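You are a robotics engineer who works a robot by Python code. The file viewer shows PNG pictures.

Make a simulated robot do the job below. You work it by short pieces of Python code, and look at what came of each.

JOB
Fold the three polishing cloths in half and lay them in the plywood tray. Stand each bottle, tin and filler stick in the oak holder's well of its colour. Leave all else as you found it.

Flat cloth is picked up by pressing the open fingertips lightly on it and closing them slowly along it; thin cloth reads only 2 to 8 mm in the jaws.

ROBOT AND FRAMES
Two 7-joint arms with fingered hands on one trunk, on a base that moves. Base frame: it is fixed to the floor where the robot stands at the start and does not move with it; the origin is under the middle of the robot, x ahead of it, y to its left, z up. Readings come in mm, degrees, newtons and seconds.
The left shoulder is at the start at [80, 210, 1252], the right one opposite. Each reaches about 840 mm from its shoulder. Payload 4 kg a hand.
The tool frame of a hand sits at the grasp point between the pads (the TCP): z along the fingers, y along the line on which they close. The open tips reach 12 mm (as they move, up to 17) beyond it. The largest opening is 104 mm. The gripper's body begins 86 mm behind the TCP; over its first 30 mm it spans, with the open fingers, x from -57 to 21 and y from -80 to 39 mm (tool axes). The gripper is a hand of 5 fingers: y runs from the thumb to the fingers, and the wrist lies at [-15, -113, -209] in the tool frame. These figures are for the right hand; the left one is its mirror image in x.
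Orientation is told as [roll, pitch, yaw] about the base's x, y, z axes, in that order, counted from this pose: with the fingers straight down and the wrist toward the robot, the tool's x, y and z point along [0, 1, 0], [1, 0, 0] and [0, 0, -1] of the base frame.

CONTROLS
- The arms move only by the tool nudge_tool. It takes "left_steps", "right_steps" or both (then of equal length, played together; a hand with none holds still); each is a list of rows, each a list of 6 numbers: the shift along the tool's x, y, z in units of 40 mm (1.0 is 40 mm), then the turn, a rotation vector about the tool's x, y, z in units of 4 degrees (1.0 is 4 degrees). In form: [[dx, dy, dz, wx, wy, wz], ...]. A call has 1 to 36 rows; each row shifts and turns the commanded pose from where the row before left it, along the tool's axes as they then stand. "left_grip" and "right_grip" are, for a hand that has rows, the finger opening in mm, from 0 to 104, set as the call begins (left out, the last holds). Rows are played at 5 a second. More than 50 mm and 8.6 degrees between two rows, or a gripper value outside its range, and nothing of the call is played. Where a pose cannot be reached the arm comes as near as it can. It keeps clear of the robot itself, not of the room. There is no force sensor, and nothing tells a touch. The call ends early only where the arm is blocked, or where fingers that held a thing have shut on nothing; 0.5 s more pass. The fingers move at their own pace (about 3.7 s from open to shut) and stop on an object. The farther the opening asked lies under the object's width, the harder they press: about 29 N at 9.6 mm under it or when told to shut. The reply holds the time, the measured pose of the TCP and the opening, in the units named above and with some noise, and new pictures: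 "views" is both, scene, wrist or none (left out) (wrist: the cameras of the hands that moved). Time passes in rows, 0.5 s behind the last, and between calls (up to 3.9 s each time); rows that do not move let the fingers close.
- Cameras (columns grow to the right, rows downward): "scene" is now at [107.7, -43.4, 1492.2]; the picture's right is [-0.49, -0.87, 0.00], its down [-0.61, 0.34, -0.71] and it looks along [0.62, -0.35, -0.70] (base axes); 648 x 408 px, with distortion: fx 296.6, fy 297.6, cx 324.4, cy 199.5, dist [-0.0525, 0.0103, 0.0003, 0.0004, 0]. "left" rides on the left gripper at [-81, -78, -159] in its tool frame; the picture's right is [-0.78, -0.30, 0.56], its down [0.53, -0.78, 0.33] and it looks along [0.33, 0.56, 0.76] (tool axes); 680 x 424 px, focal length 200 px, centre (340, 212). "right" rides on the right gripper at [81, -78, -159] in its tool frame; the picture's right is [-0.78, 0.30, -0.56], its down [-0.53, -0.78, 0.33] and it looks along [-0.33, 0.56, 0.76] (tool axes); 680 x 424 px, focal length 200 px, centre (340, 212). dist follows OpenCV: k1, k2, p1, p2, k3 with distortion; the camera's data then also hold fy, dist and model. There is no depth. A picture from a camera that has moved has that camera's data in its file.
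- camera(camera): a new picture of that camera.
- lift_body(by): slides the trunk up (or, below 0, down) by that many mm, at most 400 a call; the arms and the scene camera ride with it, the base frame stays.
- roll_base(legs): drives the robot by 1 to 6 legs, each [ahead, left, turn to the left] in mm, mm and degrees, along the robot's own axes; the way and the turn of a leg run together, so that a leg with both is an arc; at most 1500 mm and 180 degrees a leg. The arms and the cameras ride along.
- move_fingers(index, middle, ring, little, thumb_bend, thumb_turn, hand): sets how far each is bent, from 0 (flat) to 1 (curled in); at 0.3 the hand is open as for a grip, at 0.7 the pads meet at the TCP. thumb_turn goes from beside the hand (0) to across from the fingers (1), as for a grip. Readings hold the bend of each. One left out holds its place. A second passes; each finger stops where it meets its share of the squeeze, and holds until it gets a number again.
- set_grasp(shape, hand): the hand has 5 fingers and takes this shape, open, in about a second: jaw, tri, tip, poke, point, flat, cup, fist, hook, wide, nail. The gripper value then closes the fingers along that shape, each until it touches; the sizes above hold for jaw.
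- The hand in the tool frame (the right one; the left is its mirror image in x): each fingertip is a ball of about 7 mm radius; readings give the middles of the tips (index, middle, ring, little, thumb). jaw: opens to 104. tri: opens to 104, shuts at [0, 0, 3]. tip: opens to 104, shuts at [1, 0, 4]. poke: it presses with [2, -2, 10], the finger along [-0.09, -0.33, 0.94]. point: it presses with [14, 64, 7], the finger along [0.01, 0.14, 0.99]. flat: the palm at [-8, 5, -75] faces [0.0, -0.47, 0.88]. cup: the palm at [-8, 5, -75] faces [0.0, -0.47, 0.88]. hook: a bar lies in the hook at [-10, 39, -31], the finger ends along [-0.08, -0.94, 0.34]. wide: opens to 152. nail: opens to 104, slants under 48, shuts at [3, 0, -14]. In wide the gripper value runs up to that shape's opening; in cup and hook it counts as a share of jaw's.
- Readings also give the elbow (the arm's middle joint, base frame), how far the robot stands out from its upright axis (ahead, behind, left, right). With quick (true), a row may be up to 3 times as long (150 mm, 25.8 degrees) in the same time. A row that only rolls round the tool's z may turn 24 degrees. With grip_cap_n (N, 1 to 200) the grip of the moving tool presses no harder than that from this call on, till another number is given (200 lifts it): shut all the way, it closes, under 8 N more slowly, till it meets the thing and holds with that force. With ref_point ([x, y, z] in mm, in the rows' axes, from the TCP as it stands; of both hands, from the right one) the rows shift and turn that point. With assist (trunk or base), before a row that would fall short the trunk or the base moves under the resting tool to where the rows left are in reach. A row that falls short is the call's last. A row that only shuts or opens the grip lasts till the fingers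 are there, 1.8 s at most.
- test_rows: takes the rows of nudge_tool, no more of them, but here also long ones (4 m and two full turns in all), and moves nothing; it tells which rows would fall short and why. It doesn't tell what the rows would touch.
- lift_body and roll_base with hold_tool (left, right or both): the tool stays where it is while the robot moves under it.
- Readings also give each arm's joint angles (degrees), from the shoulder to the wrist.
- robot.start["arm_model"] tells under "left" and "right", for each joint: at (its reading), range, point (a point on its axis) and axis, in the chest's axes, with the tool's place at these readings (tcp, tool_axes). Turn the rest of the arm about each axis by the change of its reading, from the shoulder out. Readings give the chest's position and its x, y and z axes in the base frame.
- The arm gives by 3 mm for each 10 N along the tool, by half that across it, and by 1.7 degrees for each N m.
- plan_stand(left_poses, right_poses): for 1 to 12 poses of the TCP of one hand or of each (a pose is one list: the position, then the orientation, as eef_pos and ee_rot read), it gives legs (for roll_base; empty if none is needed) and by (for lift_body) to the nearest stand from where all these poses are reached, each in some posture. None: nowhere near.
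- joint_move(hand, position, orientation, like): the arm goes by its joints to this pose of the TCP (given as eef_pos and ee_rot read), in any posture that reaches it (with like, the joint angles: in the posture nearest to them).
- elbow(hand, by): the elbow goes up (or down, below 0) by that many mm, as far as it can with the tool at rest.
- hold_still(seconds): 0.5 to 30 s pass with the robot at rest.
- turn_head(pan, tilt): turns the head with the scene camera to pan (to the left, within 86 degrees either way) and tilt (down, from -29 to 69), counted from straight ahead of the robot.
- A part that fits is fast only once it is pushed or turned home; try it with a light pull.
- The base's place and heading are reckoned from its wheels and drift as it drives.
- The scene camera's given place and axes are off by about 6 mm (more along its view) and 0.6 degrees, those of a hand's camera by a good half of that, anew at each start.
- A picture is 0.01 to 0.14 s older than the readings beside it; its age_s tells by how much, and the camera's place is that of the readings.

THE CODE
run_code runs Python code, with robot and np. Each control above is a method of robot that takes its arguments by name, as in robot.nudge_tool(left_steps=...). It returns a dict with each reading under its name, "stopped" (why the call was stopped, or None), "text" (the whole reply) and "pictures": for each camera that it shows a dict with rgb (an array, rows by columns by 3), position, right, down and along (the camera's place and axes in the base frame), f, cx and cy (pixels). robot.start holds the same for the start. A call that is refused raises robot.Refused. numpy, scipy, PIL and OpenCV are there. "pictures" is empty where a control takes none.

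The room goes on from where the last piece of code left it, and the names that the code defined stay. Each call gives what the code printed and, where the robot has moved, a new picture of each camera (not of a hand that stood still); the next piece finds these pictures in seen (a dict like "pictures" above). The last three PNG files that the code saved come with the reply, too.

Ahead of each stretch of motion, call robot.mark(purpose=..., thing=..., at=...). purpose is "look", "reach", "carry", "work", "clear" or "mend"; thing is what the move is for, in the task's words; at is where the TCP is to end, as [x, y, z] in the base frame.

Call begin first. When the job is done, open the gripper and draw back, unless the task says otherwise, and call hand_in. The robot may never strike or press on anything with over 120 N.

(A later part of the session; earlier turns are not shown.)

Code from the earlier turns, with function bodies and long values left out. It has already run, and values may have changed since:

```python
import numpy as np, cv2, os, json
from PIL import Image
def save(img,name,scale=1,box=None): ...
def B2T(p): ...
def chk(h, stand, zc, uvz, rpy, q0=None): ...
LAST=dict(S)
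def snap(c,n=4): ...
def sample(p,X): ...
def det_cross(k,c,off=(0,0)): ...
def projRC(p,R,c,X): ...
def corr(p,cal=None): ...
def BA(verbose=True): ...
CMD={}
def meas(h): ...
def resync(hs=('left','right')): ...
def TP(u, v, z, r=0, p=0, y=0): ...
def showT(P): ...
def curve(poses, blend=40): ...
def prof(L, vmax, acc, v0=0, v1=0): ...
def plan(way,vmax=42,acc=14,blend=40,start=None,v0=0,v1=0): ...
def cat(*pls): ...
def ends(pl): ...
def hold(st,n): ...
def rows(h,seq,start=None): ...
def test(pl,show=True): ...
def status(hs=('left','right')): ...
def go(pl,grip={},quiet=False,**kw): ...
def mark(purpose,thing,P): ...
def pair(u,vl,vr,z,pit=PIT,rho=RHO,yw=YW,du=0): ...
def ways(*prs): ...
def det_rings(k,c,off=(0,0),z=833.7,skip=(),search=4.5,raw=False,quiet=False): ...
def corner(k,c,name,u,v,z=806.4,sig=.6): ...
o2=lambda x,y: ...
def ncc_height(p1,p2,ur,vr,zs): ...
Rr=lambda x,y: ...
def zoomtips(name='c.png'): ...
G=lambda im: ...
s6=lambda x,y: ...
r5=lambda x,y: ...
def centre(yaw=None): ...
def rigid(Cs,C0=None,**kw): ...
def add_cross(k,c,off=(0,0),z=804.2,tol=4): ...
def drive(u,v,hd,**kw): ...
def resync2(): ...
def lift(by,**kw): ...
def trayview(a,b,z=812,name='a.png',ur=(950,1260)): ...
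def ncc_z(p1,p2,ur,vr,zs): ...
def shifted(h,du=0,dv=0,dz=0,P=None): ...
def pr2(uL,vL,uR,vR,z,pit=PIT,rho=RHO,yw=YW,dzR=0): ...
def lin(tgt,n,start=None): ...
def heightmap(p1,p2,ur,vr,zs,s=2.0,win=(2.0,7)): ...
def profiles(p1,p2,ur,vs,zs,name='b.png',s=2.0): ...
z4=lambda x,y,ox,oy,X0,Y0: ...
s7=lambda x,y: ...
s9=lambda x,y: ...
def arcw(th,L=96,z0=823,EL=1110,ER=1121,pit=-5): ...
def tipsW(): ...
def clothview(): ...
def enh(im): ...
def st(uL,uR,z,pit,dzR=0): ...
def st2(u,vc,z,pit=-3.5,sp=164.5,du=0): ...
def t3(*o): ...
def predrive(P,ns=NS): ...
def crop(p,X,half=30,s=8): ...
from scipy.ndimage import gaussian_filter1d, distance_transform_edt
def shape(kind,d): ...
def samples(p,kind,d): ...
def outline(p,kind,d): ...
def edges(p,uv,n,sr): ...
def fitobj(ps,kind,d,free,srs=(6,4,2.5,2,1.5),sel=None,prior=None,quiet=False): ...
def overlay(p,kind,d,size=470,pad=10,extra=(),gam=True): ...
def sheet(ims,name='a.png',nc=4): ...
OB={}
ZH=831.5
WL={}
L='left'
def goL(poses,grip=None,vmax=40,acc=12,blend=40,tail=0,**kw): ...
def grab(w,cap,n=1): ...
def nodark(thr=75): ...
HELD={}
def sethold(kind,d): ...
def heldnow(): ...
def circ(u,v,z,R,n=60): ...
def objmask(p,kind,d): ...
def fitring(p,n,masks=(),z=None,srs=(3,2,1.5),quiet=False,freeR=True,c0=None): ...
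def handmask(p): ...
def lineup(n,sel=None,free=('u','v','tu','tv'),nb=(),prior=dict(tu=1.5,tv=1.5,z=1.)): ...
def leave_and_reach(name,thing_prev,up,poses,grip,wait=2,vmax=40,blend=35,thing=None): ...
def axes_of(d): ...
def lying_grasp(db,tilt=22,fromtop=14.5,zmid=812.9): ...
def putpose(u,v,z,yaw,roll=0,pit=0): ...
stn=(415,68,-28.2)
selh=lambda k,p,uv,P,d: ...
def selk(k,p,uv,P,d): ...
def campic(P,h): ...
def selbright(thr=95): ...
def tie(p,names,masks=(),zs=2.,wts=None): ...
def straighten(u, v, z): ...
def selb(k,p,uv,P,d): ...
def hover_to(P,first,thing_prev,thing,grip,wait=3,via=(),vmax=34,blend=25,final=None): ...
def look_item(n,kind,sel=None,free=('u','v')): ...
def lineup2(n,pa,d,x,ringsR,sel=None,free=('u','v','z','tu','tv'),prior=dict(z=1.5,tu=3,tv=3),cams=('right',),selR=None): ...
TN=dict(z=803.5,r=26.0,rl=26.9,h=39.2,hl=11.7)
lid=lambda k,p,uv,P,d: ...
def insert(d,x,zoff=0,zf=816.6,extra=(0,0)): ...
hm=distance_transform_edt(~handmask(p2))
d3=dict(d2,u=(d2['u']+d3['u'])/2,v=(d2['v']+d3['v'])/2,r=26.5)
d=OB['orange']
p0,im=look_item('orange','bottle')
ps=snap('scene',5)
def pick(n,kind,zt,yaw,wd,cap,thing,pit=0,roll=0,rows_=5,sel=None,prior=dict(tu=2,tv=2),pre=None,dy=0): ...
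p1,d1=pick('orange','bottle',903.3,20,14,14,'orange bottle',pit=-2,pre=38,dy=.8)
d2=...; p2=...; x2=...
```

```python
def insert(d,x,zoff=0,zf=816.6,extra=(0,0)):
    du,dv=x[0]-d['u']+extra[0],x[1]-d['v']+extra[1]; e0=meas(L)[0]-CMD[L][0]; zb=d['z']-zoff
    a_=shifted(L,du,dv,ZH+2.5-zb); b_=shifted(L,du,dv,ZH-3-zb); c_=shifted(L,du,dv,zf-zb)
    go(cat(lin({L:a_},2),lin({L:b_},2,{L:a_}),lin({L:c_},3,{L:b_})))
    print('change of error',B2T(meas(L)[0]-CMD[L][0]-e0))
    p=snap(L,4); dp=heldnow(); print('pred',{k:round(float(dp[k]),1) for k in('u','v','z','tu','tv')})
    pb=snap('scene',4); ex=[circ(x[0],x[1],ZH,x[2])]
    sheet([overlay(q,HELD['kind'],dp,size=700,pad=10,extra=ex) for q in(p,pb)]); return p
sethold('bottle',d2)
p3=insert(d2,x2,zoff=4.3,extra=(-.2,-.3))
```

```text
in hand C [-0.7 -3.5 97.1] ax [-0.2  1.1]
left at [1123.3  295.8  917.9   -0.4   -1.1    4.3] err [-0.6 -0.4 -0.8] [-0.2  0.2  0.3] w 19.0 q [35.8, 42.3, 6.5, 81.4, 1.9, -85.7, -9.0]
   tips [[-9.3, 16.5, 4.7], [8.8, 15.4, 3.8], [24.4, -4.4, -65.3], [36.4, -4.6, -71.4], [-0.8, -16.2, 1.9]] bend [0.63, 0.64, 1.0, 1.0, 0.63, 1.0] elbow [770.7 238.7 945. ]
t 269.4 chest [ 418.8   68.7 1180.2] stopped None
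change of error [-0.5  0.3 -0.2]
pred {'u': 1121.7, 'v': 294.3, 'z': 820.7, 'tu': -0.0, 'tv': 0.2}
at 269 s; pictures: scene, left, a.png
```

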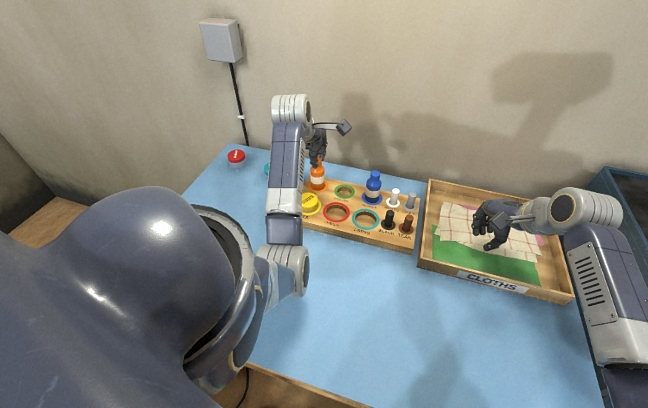

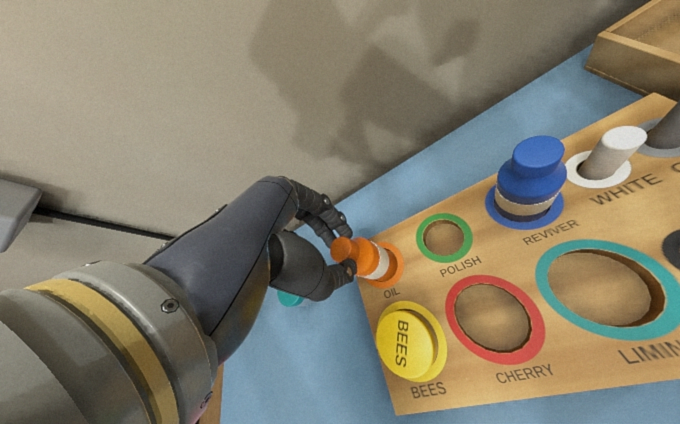

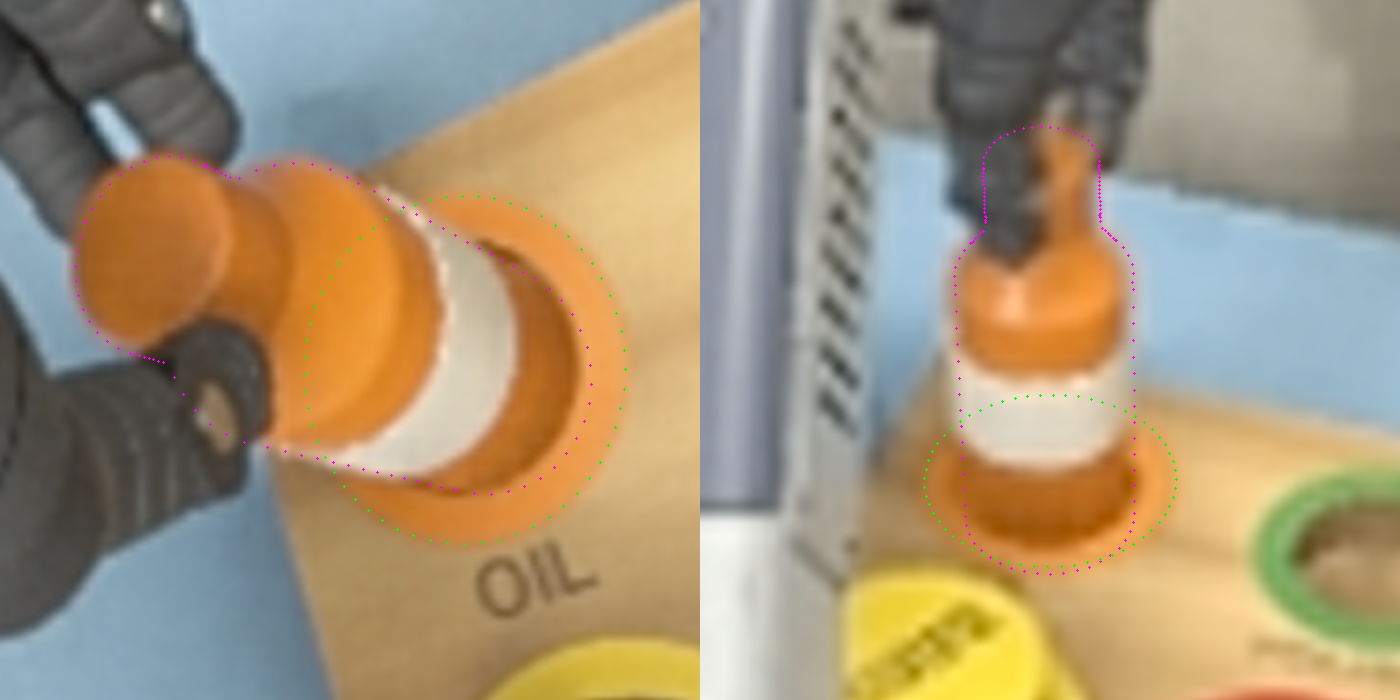

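```python
d=OB['teal']
hover_to(TP(d['u'],d['v'],876,0,-1,15),shifted(L,0,0,48),'orange bottle','teal tin',72,wait=2,via=[TP(d['u']-2,d['v']-22,958,0,-1,13)],blend=[20,45],vmax=30,final=TP(d['u'],d['v'],838))
OB['teal'].update(r=26.5); OB['red'].update(r=26.5)
p0,im=look_item('teal','tin',sel=lid); ps=snap('scene',5)
sheet([im,cv2.resize(G(ps['rgb'][150:270,290:410]),(700,700),interpolation=cv2.INTER_CUBIC)])
```

```text
left at [1143.   446.5  875.    -0.4   -0.8   15. ] err [-0.5 -0.7 -1. ] [-0.4  0.1 -0. ] w 70.7 q [49.3, 49.0, 9.9, 60.6, 2.2, -72.3, -15.0]
   tips [[-9.4, 43.6, 4.0], [8.9, 43.8, 3.8], [24.4, -6.4, -55.3], [35.5, -9.3, -61.7], [-0.4, -44.1, 3.1]] bend [0.42, 0.42, 0.95, 0.96, 0.44, 0.99] elbow [784.9 290.  969. ]
t 273.9 chest [ 418.8   69.1 1180.5] stopped None
{'u': '1143.2±0.1', 'v': '446.7±0.2'} n [56] med res 0.09
was 1143.5 447.2
at 274 s; pictures: scene, left, a.png
```

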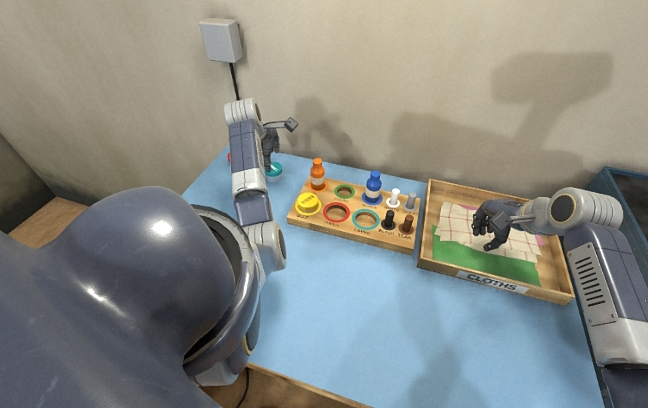

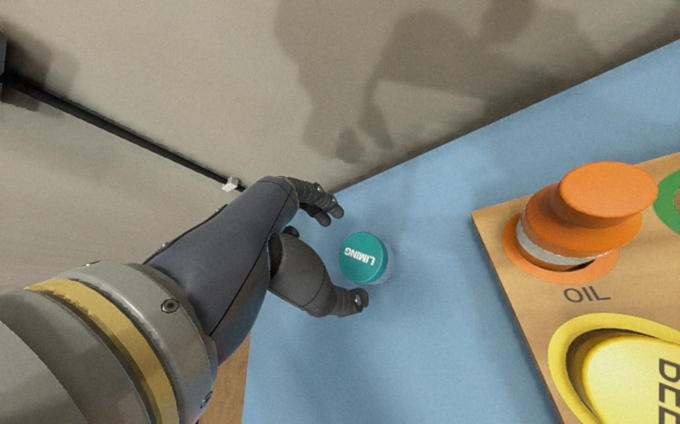

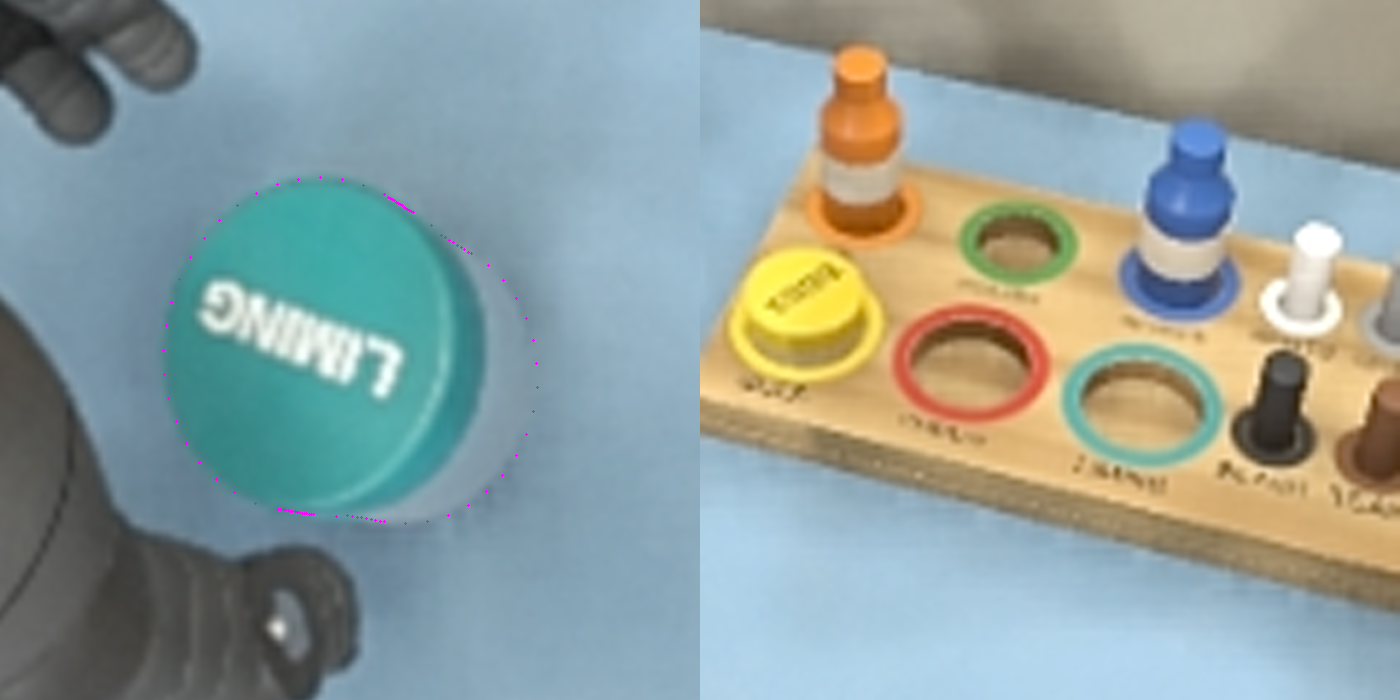

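```python
p1,d1=pick('teal','tin',838.3,14,44,14,'teal tin',pit=-1,prior=dict(tu=.7,tv=.7),dy=1.5)
if LAST['left_grip_width']>45.5 and abs(d1['tu'])<4 and abs(d1['tv'])<4:
    w=WL['teal']; mark('carry','teal tin',putpose(w[0],w[1],ZH-13,-35,0,-1))
    goL([shifted(L,-8,0,62),putpose(1012,400,886,6,0,-1),putpose(1008,200,886,-24,0,-1),putpose(w[0]-3,w[1]+3,876,-35,0,-1),putpose(w[0],w[1],ZH+8,-35,0,-1)],vmax=28,acc=5,blend=[30,70,50,22])
    p2,d2,x2=lineup('teal',nb=('red',),prior=dict(tu=1,tv=1)); save(np.array(Image.open('a.png')),'c.png')
    d3,x3=lineup2('teal',p2,d2,x2,['teal','brown','grey','black'],free=('u','v','tu','tv','r'),prior=dict(tu=1.5,tv=1.5,r=.5),selR=lambda k,p,uv,P,d:P[:,2]<d['z']+24)
```

```text
left at [1144.4  447.3  837.6   -0.4   -1.    14. ] err [-0.6 -0.2 -1.3] [-0.4 -0.1 -0. ] w 47.6 q [49.6, 46.5, 10.3, 57.1, 3.6, -66.4, -17.2]
   tips [[-8.8, 32.6, 3.8], [8.9, 31.4, 3.7], [25.6, -6.2, -65.1], [36.3, -6.1, -69.7], [0.5, -31.2, 3.2]] bend [0.5, 0.51, 1.0, 1.0, 0.52, 1.0] elbow [775.7 287.6 960. ]
t 277.5 chest [ 418.9   69.1 1180.5] stopped None
{'u': '1144.9±0.2', 'v': '447.7±0.2', 'tu': '-0.0±0.3', 'tv': '0.0±0.3'} n [43] med res 0.15
in hand C [ 0.4  0.  34.1] ax [-0.4  1. ]
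left at [1039.8  132.7  873.1   -0.6   -0.8  -34.6] err [-0.1 -1.1 -0.5] [-0.1  0.3  0.4] w 47.6 q [28.4, 27.8, -0.8, 94.3, 20.9, -89.4, -27.8]
   tips [[-8.8, 32.6, 3.8], [8.9, 31.4, 3.7], [24.7, -5.3, -65.3], [36.3, -6.1, -69.7], [0.5, -31.2, 3.2]] bend [0.5, 0.51, 1.0, 1.0, 0.52, 1.0] elbow [706.3 217.1 906. ]
t 282.5 chest [ 418.6   68.3 1180.5] stopped None
{'u': '1039.8±0.3', 'v': '131.2±0.4', 'tu': '0.3±0.5', 'tv': '1.4±0.7'} n [42] med res 0.15
pred {'u': np.float64(1040.3), 'v': np.float64(132.5), 'z': np.float64(839.0), 'tu': np.float64(0.3), 'tv': np.float64(0.1)}
ring teal [1040.5  133.5] d [ 0.  -0.1  0.2] n 28 res 0.03
ring red [1039.8  213.5] d [-0.2 -0.5  0.3] n 42 res 0.05
offset well-object [0.7 2.4]
tie [ 0.5  0.8 -0.4] [-0.1 -0.1  0.  -0.  -0.  -0.1  0.1  0.2 -0.1]
{'u': '1038.4±0.4', 'v': '131.3±0.3', 'tu': '6.8±1.3', 'tv': '1.1±0.6', 'r': '26.6±0.2'} n [43, 40] med res 0.21
offset well-object [2.1 2.3]
at 283 s; pictures: scene, left, b.png, c.png, a.png
```

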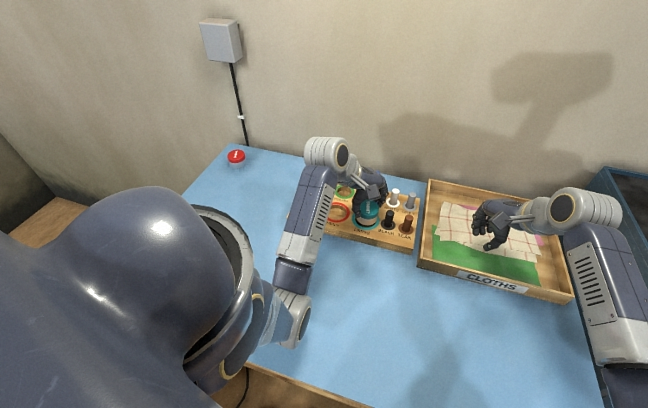

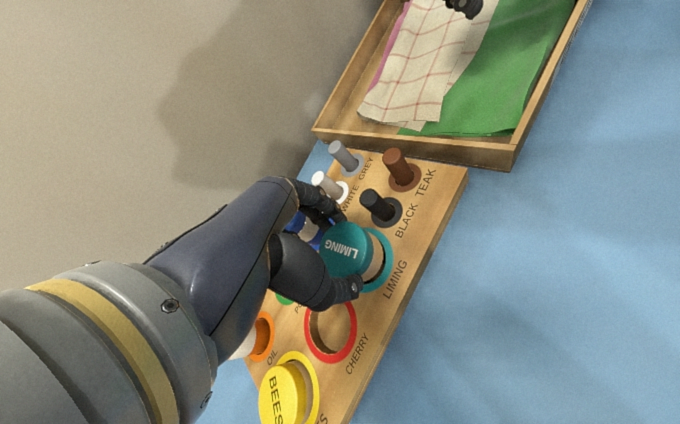

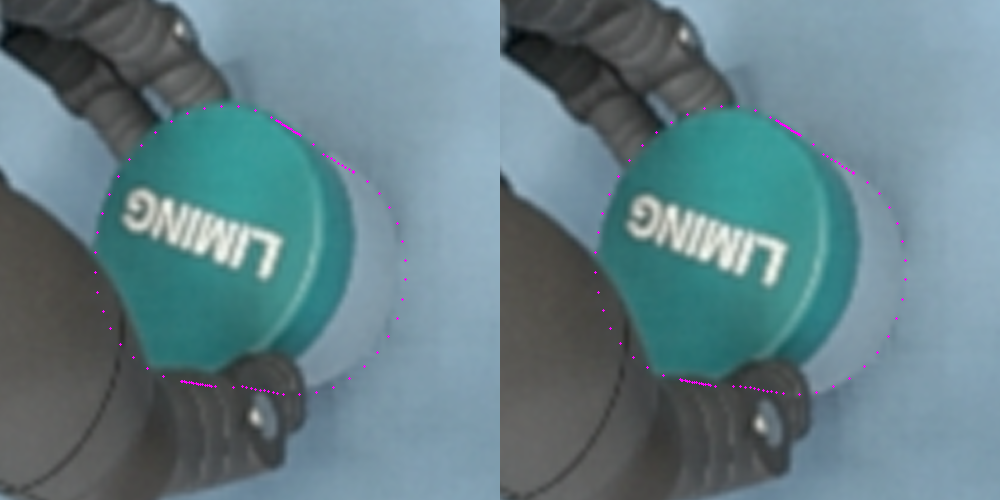

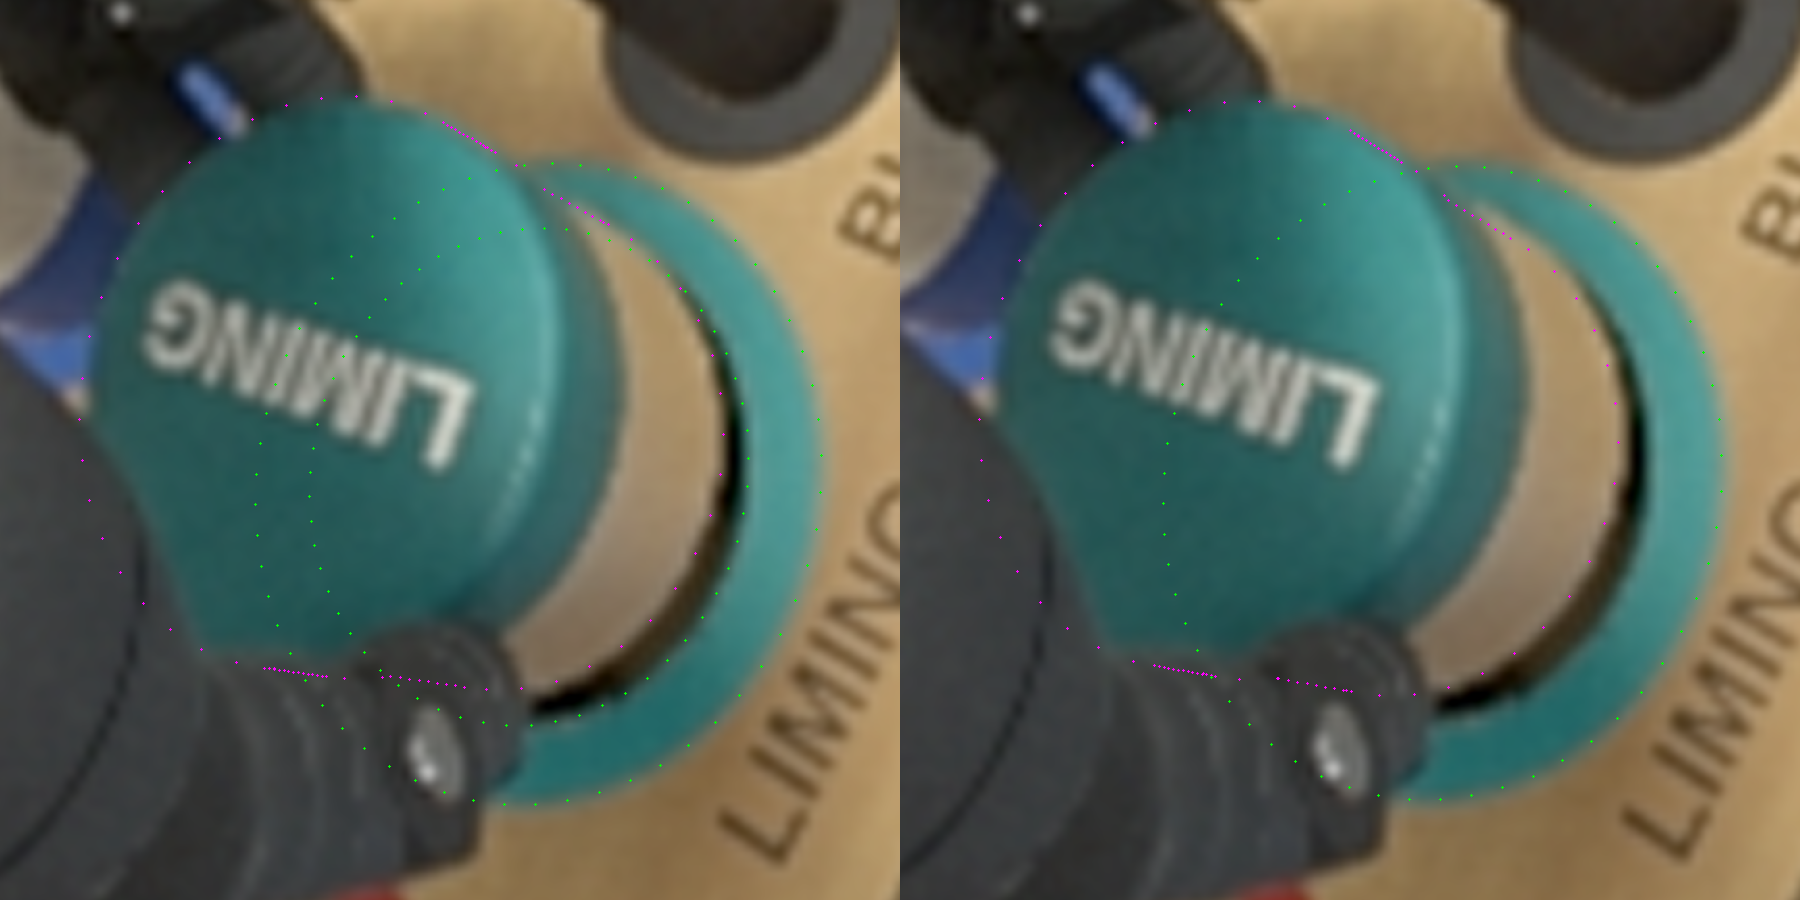

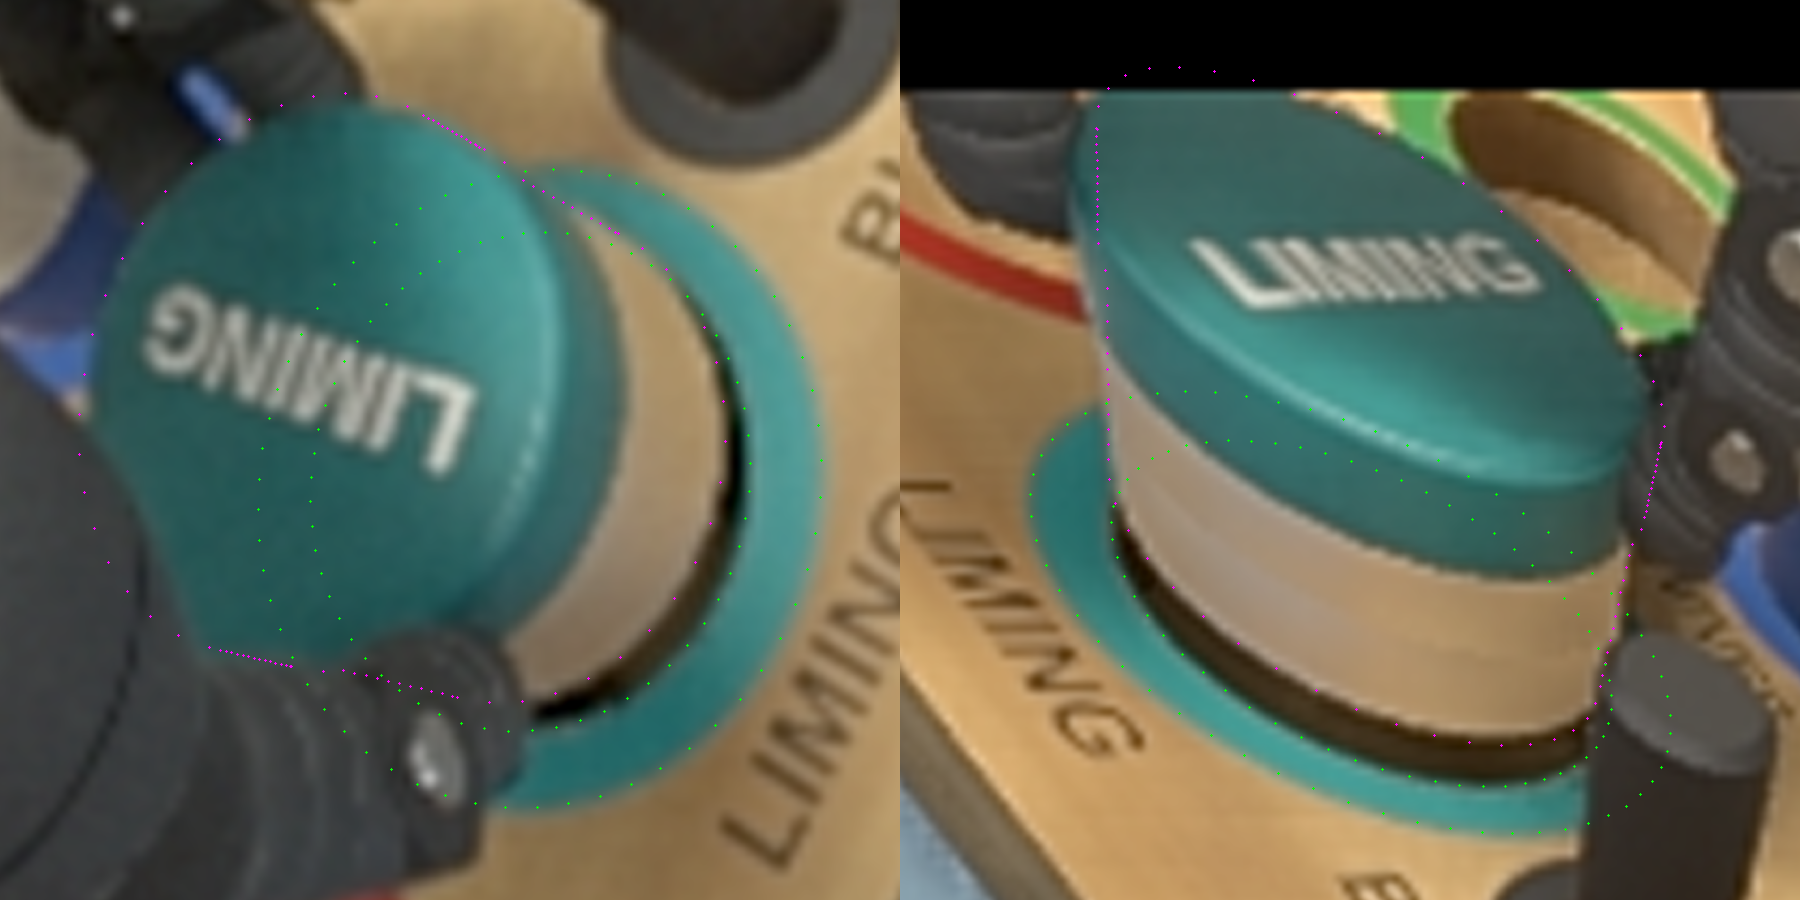

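```python
def selR(k,p,uv,P,d):
    g=p['rgb'].astype(float).mean(2); m=distance_transform_edt(~(g<50))
    return (uv[:,1]>3)
d3,x3=lineup2('teal',p2,dict(d2,tu=0,tv=0),x2,['teal','brown','grey','black'],free=('u','v','z','tu','tv','r','rl','h'),prior=dict(tu=.7,tv=.7,r=1,rl=1,z=3,h=3),selR=selR)
```

```text
tie [ 0.5  0.8 -0.4] [-0.1 -0.1  0.  -0.  -0.  -0.1  0.1  0.2 -0.1]
{'u': '1039.8±0.2', 'v': '131.7±0.3', 'z': '840.7±0.3', 'tu': '-0.1±0.4', 'tv': '0.6±0.6', 'r': '27.1±0.2', 'rl': '27.3±0.2', 'h': '36.9±0.4'} n [43, 88] med res 0.16
offset well-object [0.6 1.9]
at 283 s; pictures: a.png
```

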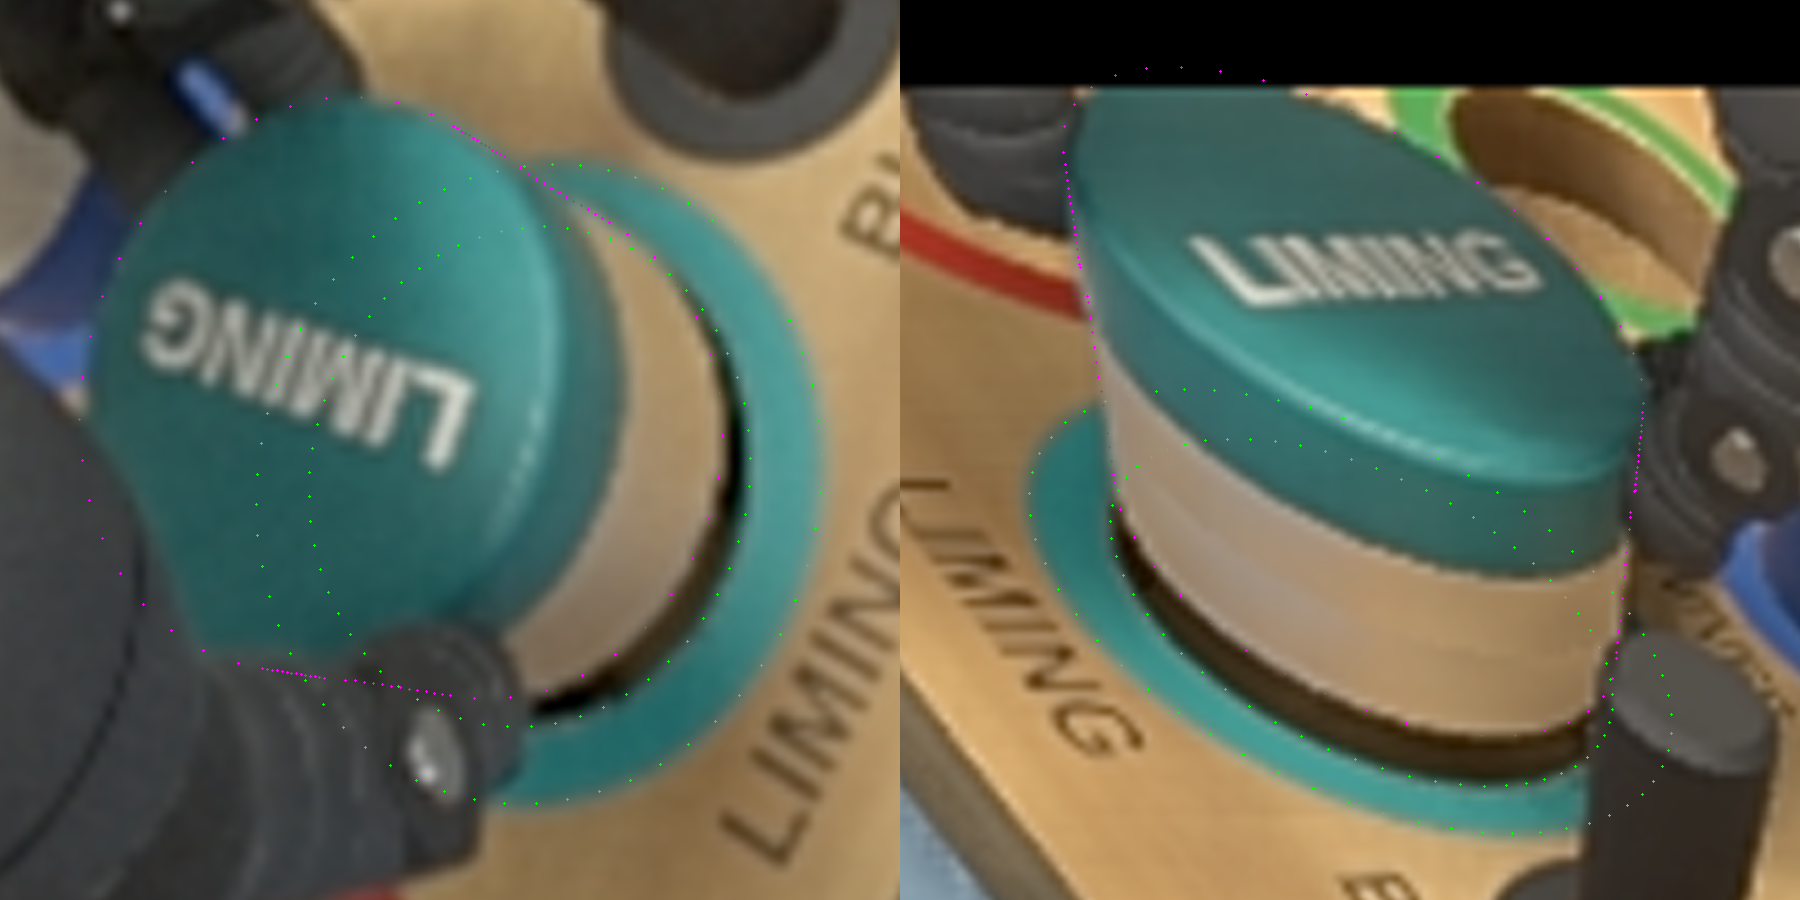

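```python
TN.update(z=805.2,h=37.2,r=27.1,rl=27.3,hl=11.5)
OB['red'].update(TN)
sethold('tin',d3)
p3=insert(d3,x3,zoff=3.7)
```

```text
in hand C [-0.5  0.1 32.4] ax [-0.2  0.4]
left at [1040.5  134.8  853.1   -0.7   -0.8  -34.6] err [ 0.  -0.9 -0.1] [-0.2  0.3  0.4] w 47.6 q [28.6, 25.8, -0.6, 92.7, 21.0, -86.1, -29.4]
   tips [[-8.8, 32.6, 3.8], [8.9, 31.4, 3.7], [24.7, -5.3, -65.3], [36.3, -6.1, -69.7], [0.5, -31.2, 3.2]] bend [0.5, 0.51, 1.0, 1.0, 0.52, 1.0] elbow [697.1 217.5 902. ]
t 284.2 chest [ 418.5   68.4 1180.5] stopped None
change of error [0.1 0.2 0.4]
pred {'u': 1040.5, 'v': 133.8, 'z': 820.7, 'tu': -0.0, 'tv': 0.7}
at 284 s; pictures: scene, left, a.png
```

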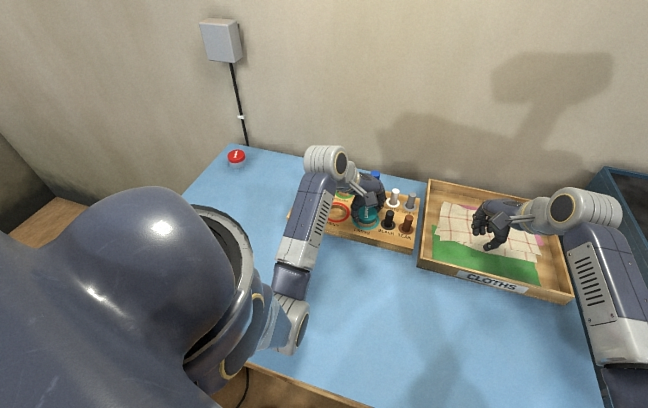

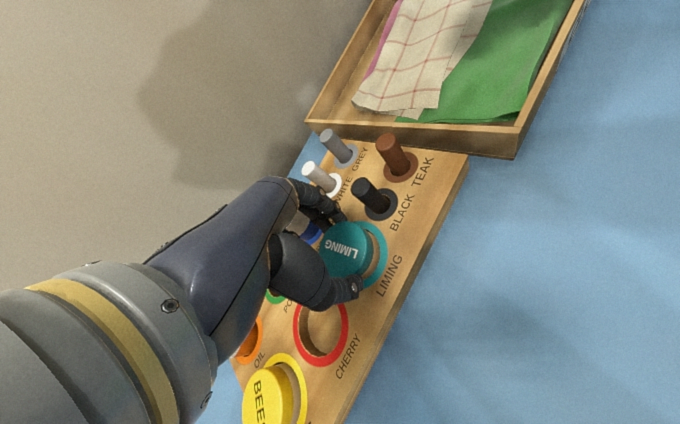

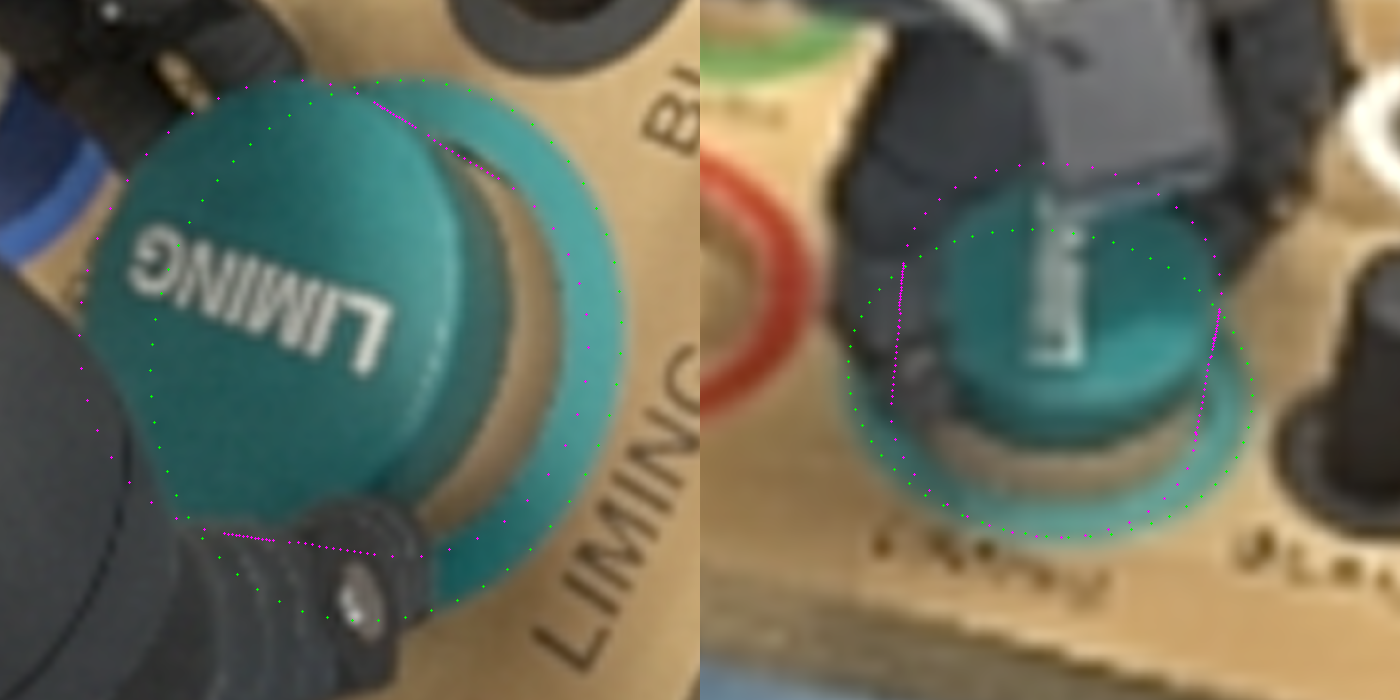

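```python
d=OB['red']
for pit in(-1,-3,-5): print(pit,chk(L,stn,1181,(d['u']+1,d['v'],838),(0,pit,27),[60,60,10,30,0,-50,-15]))
PITR=-3.5
hv=TP(d['u'],d['v'],876,0,PITR,27); first=shifted(L,-3,0,62); via=[TP(1005,215,925,0,-1,-18),TP(1015,385,925,0,-2,8),TP(d['u']-22,d['v']-30,905,0,PITR,25)]
pl=plan({L:[first,*via,hv,TP(d['u']+1.5,d['v']+.7,838,0,PITR,27)]},vmax=44,acc=30,blend=10)
if test(pl):
    hover_to(hv,first,'teal tin','red tin',68,wait=3,via=via,blend=[25,45,70,30],vmax=32,final=TP(d['u'],d['v'],838))
    p0,im=look_item('red','tin',sel=lid); ps=snap('scene',5)
    sheet([im,cv2.resize(G(ps['rgb'][150:270,290:410]),(700,700),interpolation=cv2.INTER_CUBIC)])
```

```text
-1 (array([ 62.1,  70. ,  11.2,  13.7,  -2.6, -46.1, -13.2]), np.float64(0.0), np.float64(0.0), array([ 814.3,  367.3, 1060. ]))
-3 (array([ 61.5,  66.8,  12.1,  19.1,  -2.2, -46.3, -14.1]), np.float64(0.0), np.float64(0.0), array([ 810. ,  360.8, 1044.9]))
-5 (array([ 61. ,  64.1,  12.8,  23.4,  -1.6, -45.9, -15.1]), np.float64(0.0), np.float64(0.0), array([ 805.8,  354.9, 1032.6]))
16 rows: every row is in reach
left at [1163.1  588.3  874.2   -0.1   -3.1   27.1] err [-0.4 -0.4 -1.8] [-0.3  0.3  0.1] w 68.0 q [60.9, 65.9, 12.2, 28.5, -1.9, -54.5, -14.1]
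   tips [[-9.4, 40.4, 5.1], [9.2, 41.2, 3.6], [25.5, -6.5, -55.5], [36.2, -7.8, -61.4], [0.9, -41.6, 3.0]] bend [0.44, 0.44, 0.95, 0.96, 0.44, 1.0] elbow [ 810.6  356.5 1040. ]
t 290.7 chest [ 418.9   69.6 1180.2] stopped None
{'u': '1164.5±0.2', 'v': '588.2±0.2'} n [37] med res 0.06
was 1163.6 588.6
at 291 s; pictures: scene, left, a.png
```

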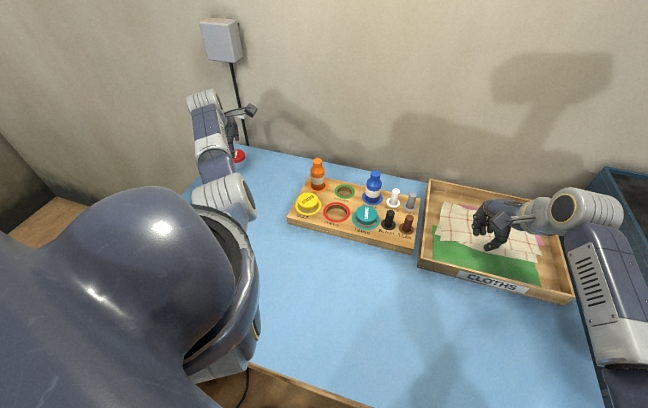

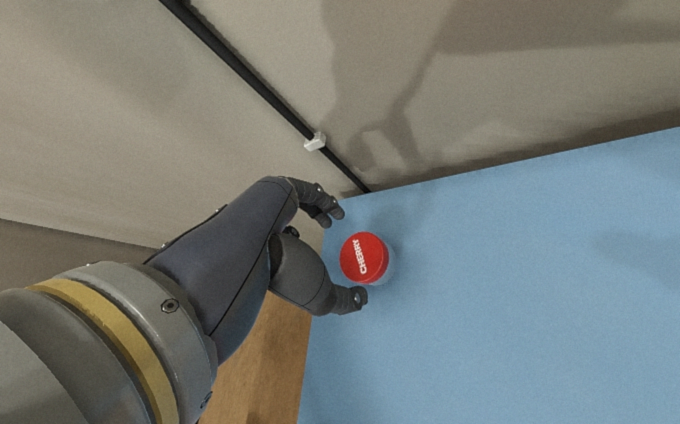

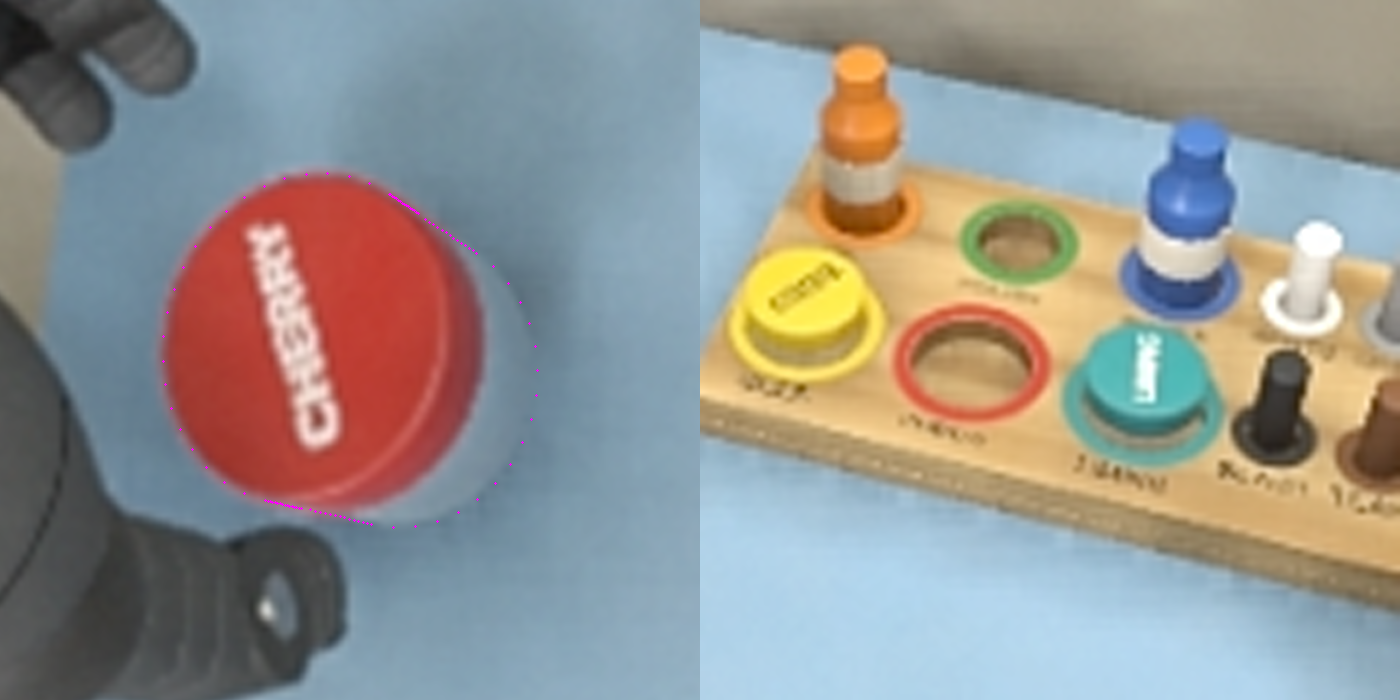

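```python
p1,d1=pick('red','tin',838.6,27,44,14,'red tin',pit=-2.8,prior=dict(tu=.7,tv=.7),dy=.5)
if LAST['left_grip_width']>45.5 and abs(d1['tu'])<4 and abs(d1['tv'])<4:
    w=WL['red']; mark('carry','red tin',putpose(w[0],w[1],ZH-11,-4,0,-2))
    goL([shifted(L,-12,-8,55),putpose(1018,400,892,10,0,-2),putpose(1016,262,892,0,0,-2),putpose(w[0]-2,w[1]+2,882,-4,0,-2),putpose(w[0],w[1],ZH+9.5,-4,0,-2)],vmax=28,acc=5,blend=[30,70,30,22])
    p2,d2,x2=lineup('red',nb=('teal','green'),prior=dict(tu=1,tv=1))
```

```text
left at [1164.8  588.4  838.     0.    -2.5   27.1] err [-0.5 -0.2 -1.7] [-0.1  0.3  0.1] w 47.3 q [61.4, 66.0, 12.2, 21.4, -2.0, -48.2, -14.3]
   tips [[-8.3, 30.6, 3.3], [8.6, 31.3, 4.1], [24.8, -6.3, -64.7], [37.9, -6.8, -70.4], [0.3, -32.3, 3.3]] bend [0.51, 0.52, 1.0, 1.0, 0.52, 1.0] elbow [ 809.8  358.6 1041. ]
t 293.8 chest [ 418.9   69.6 1180.2] stopped None
{'u': '1164.5±0.4', 'v': '589.1±0.2', 'tu': '0.3±0.9', 'tv': '-0.1±0.4'} n [43] med res 0.16
in hand C [ 0.7 -1.3 32.8] ax [-0.2  2.7]
left at [1040.   212.1  873.9   -0.5   -2.5   -3.6] err [ 0.2 -1.3  0.1] [-0.3  0.2  0.4] w 47.6 q [30.0, 22.1, 2.2, 102.0, 4.5, -84.7, -6.4]
   tips [[-8.4, 32.5, 4.2], [8.6, 31.3, 4.1], [25.1, -3.7, -66.5], [36.7, -4.8, -70.8], [-1.2, -31.7, 3.0]] bend [0.51, 0.52, 1.0, 1.0, 0.52, 1.0] elbow [678.6 218.4 895. ]
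t 298.9 chest [ 418.4   68.4 1180.2] stopped None
{'u': '1039.6±0.2', 'v': '210.9±0.3', 'tu': '0.2±0.5', 'tv': '1.6±0.7'} n [46] med res 0.17
pred {'u': np.float64(1040.1), 'v': np.float64(212.6), 'z': np.float64(841.1), 'tu': np.float64(0.2), 'tv': np.float64(0.3)}
ring red [1039.6  213.2] d [-0.5 -0.8  0.2] n 29 res 0.04
ring teal [1040.3  133.6] d [-0.2 -0.   0.3] n 47 res 0.05
ring green [1123.   214.2] d [-0.  -0.5  0.2] n 26 res 0.05
offset well-object [0.  2.3]
at 299 s; pictures: scene, left, b.png, a.png
```

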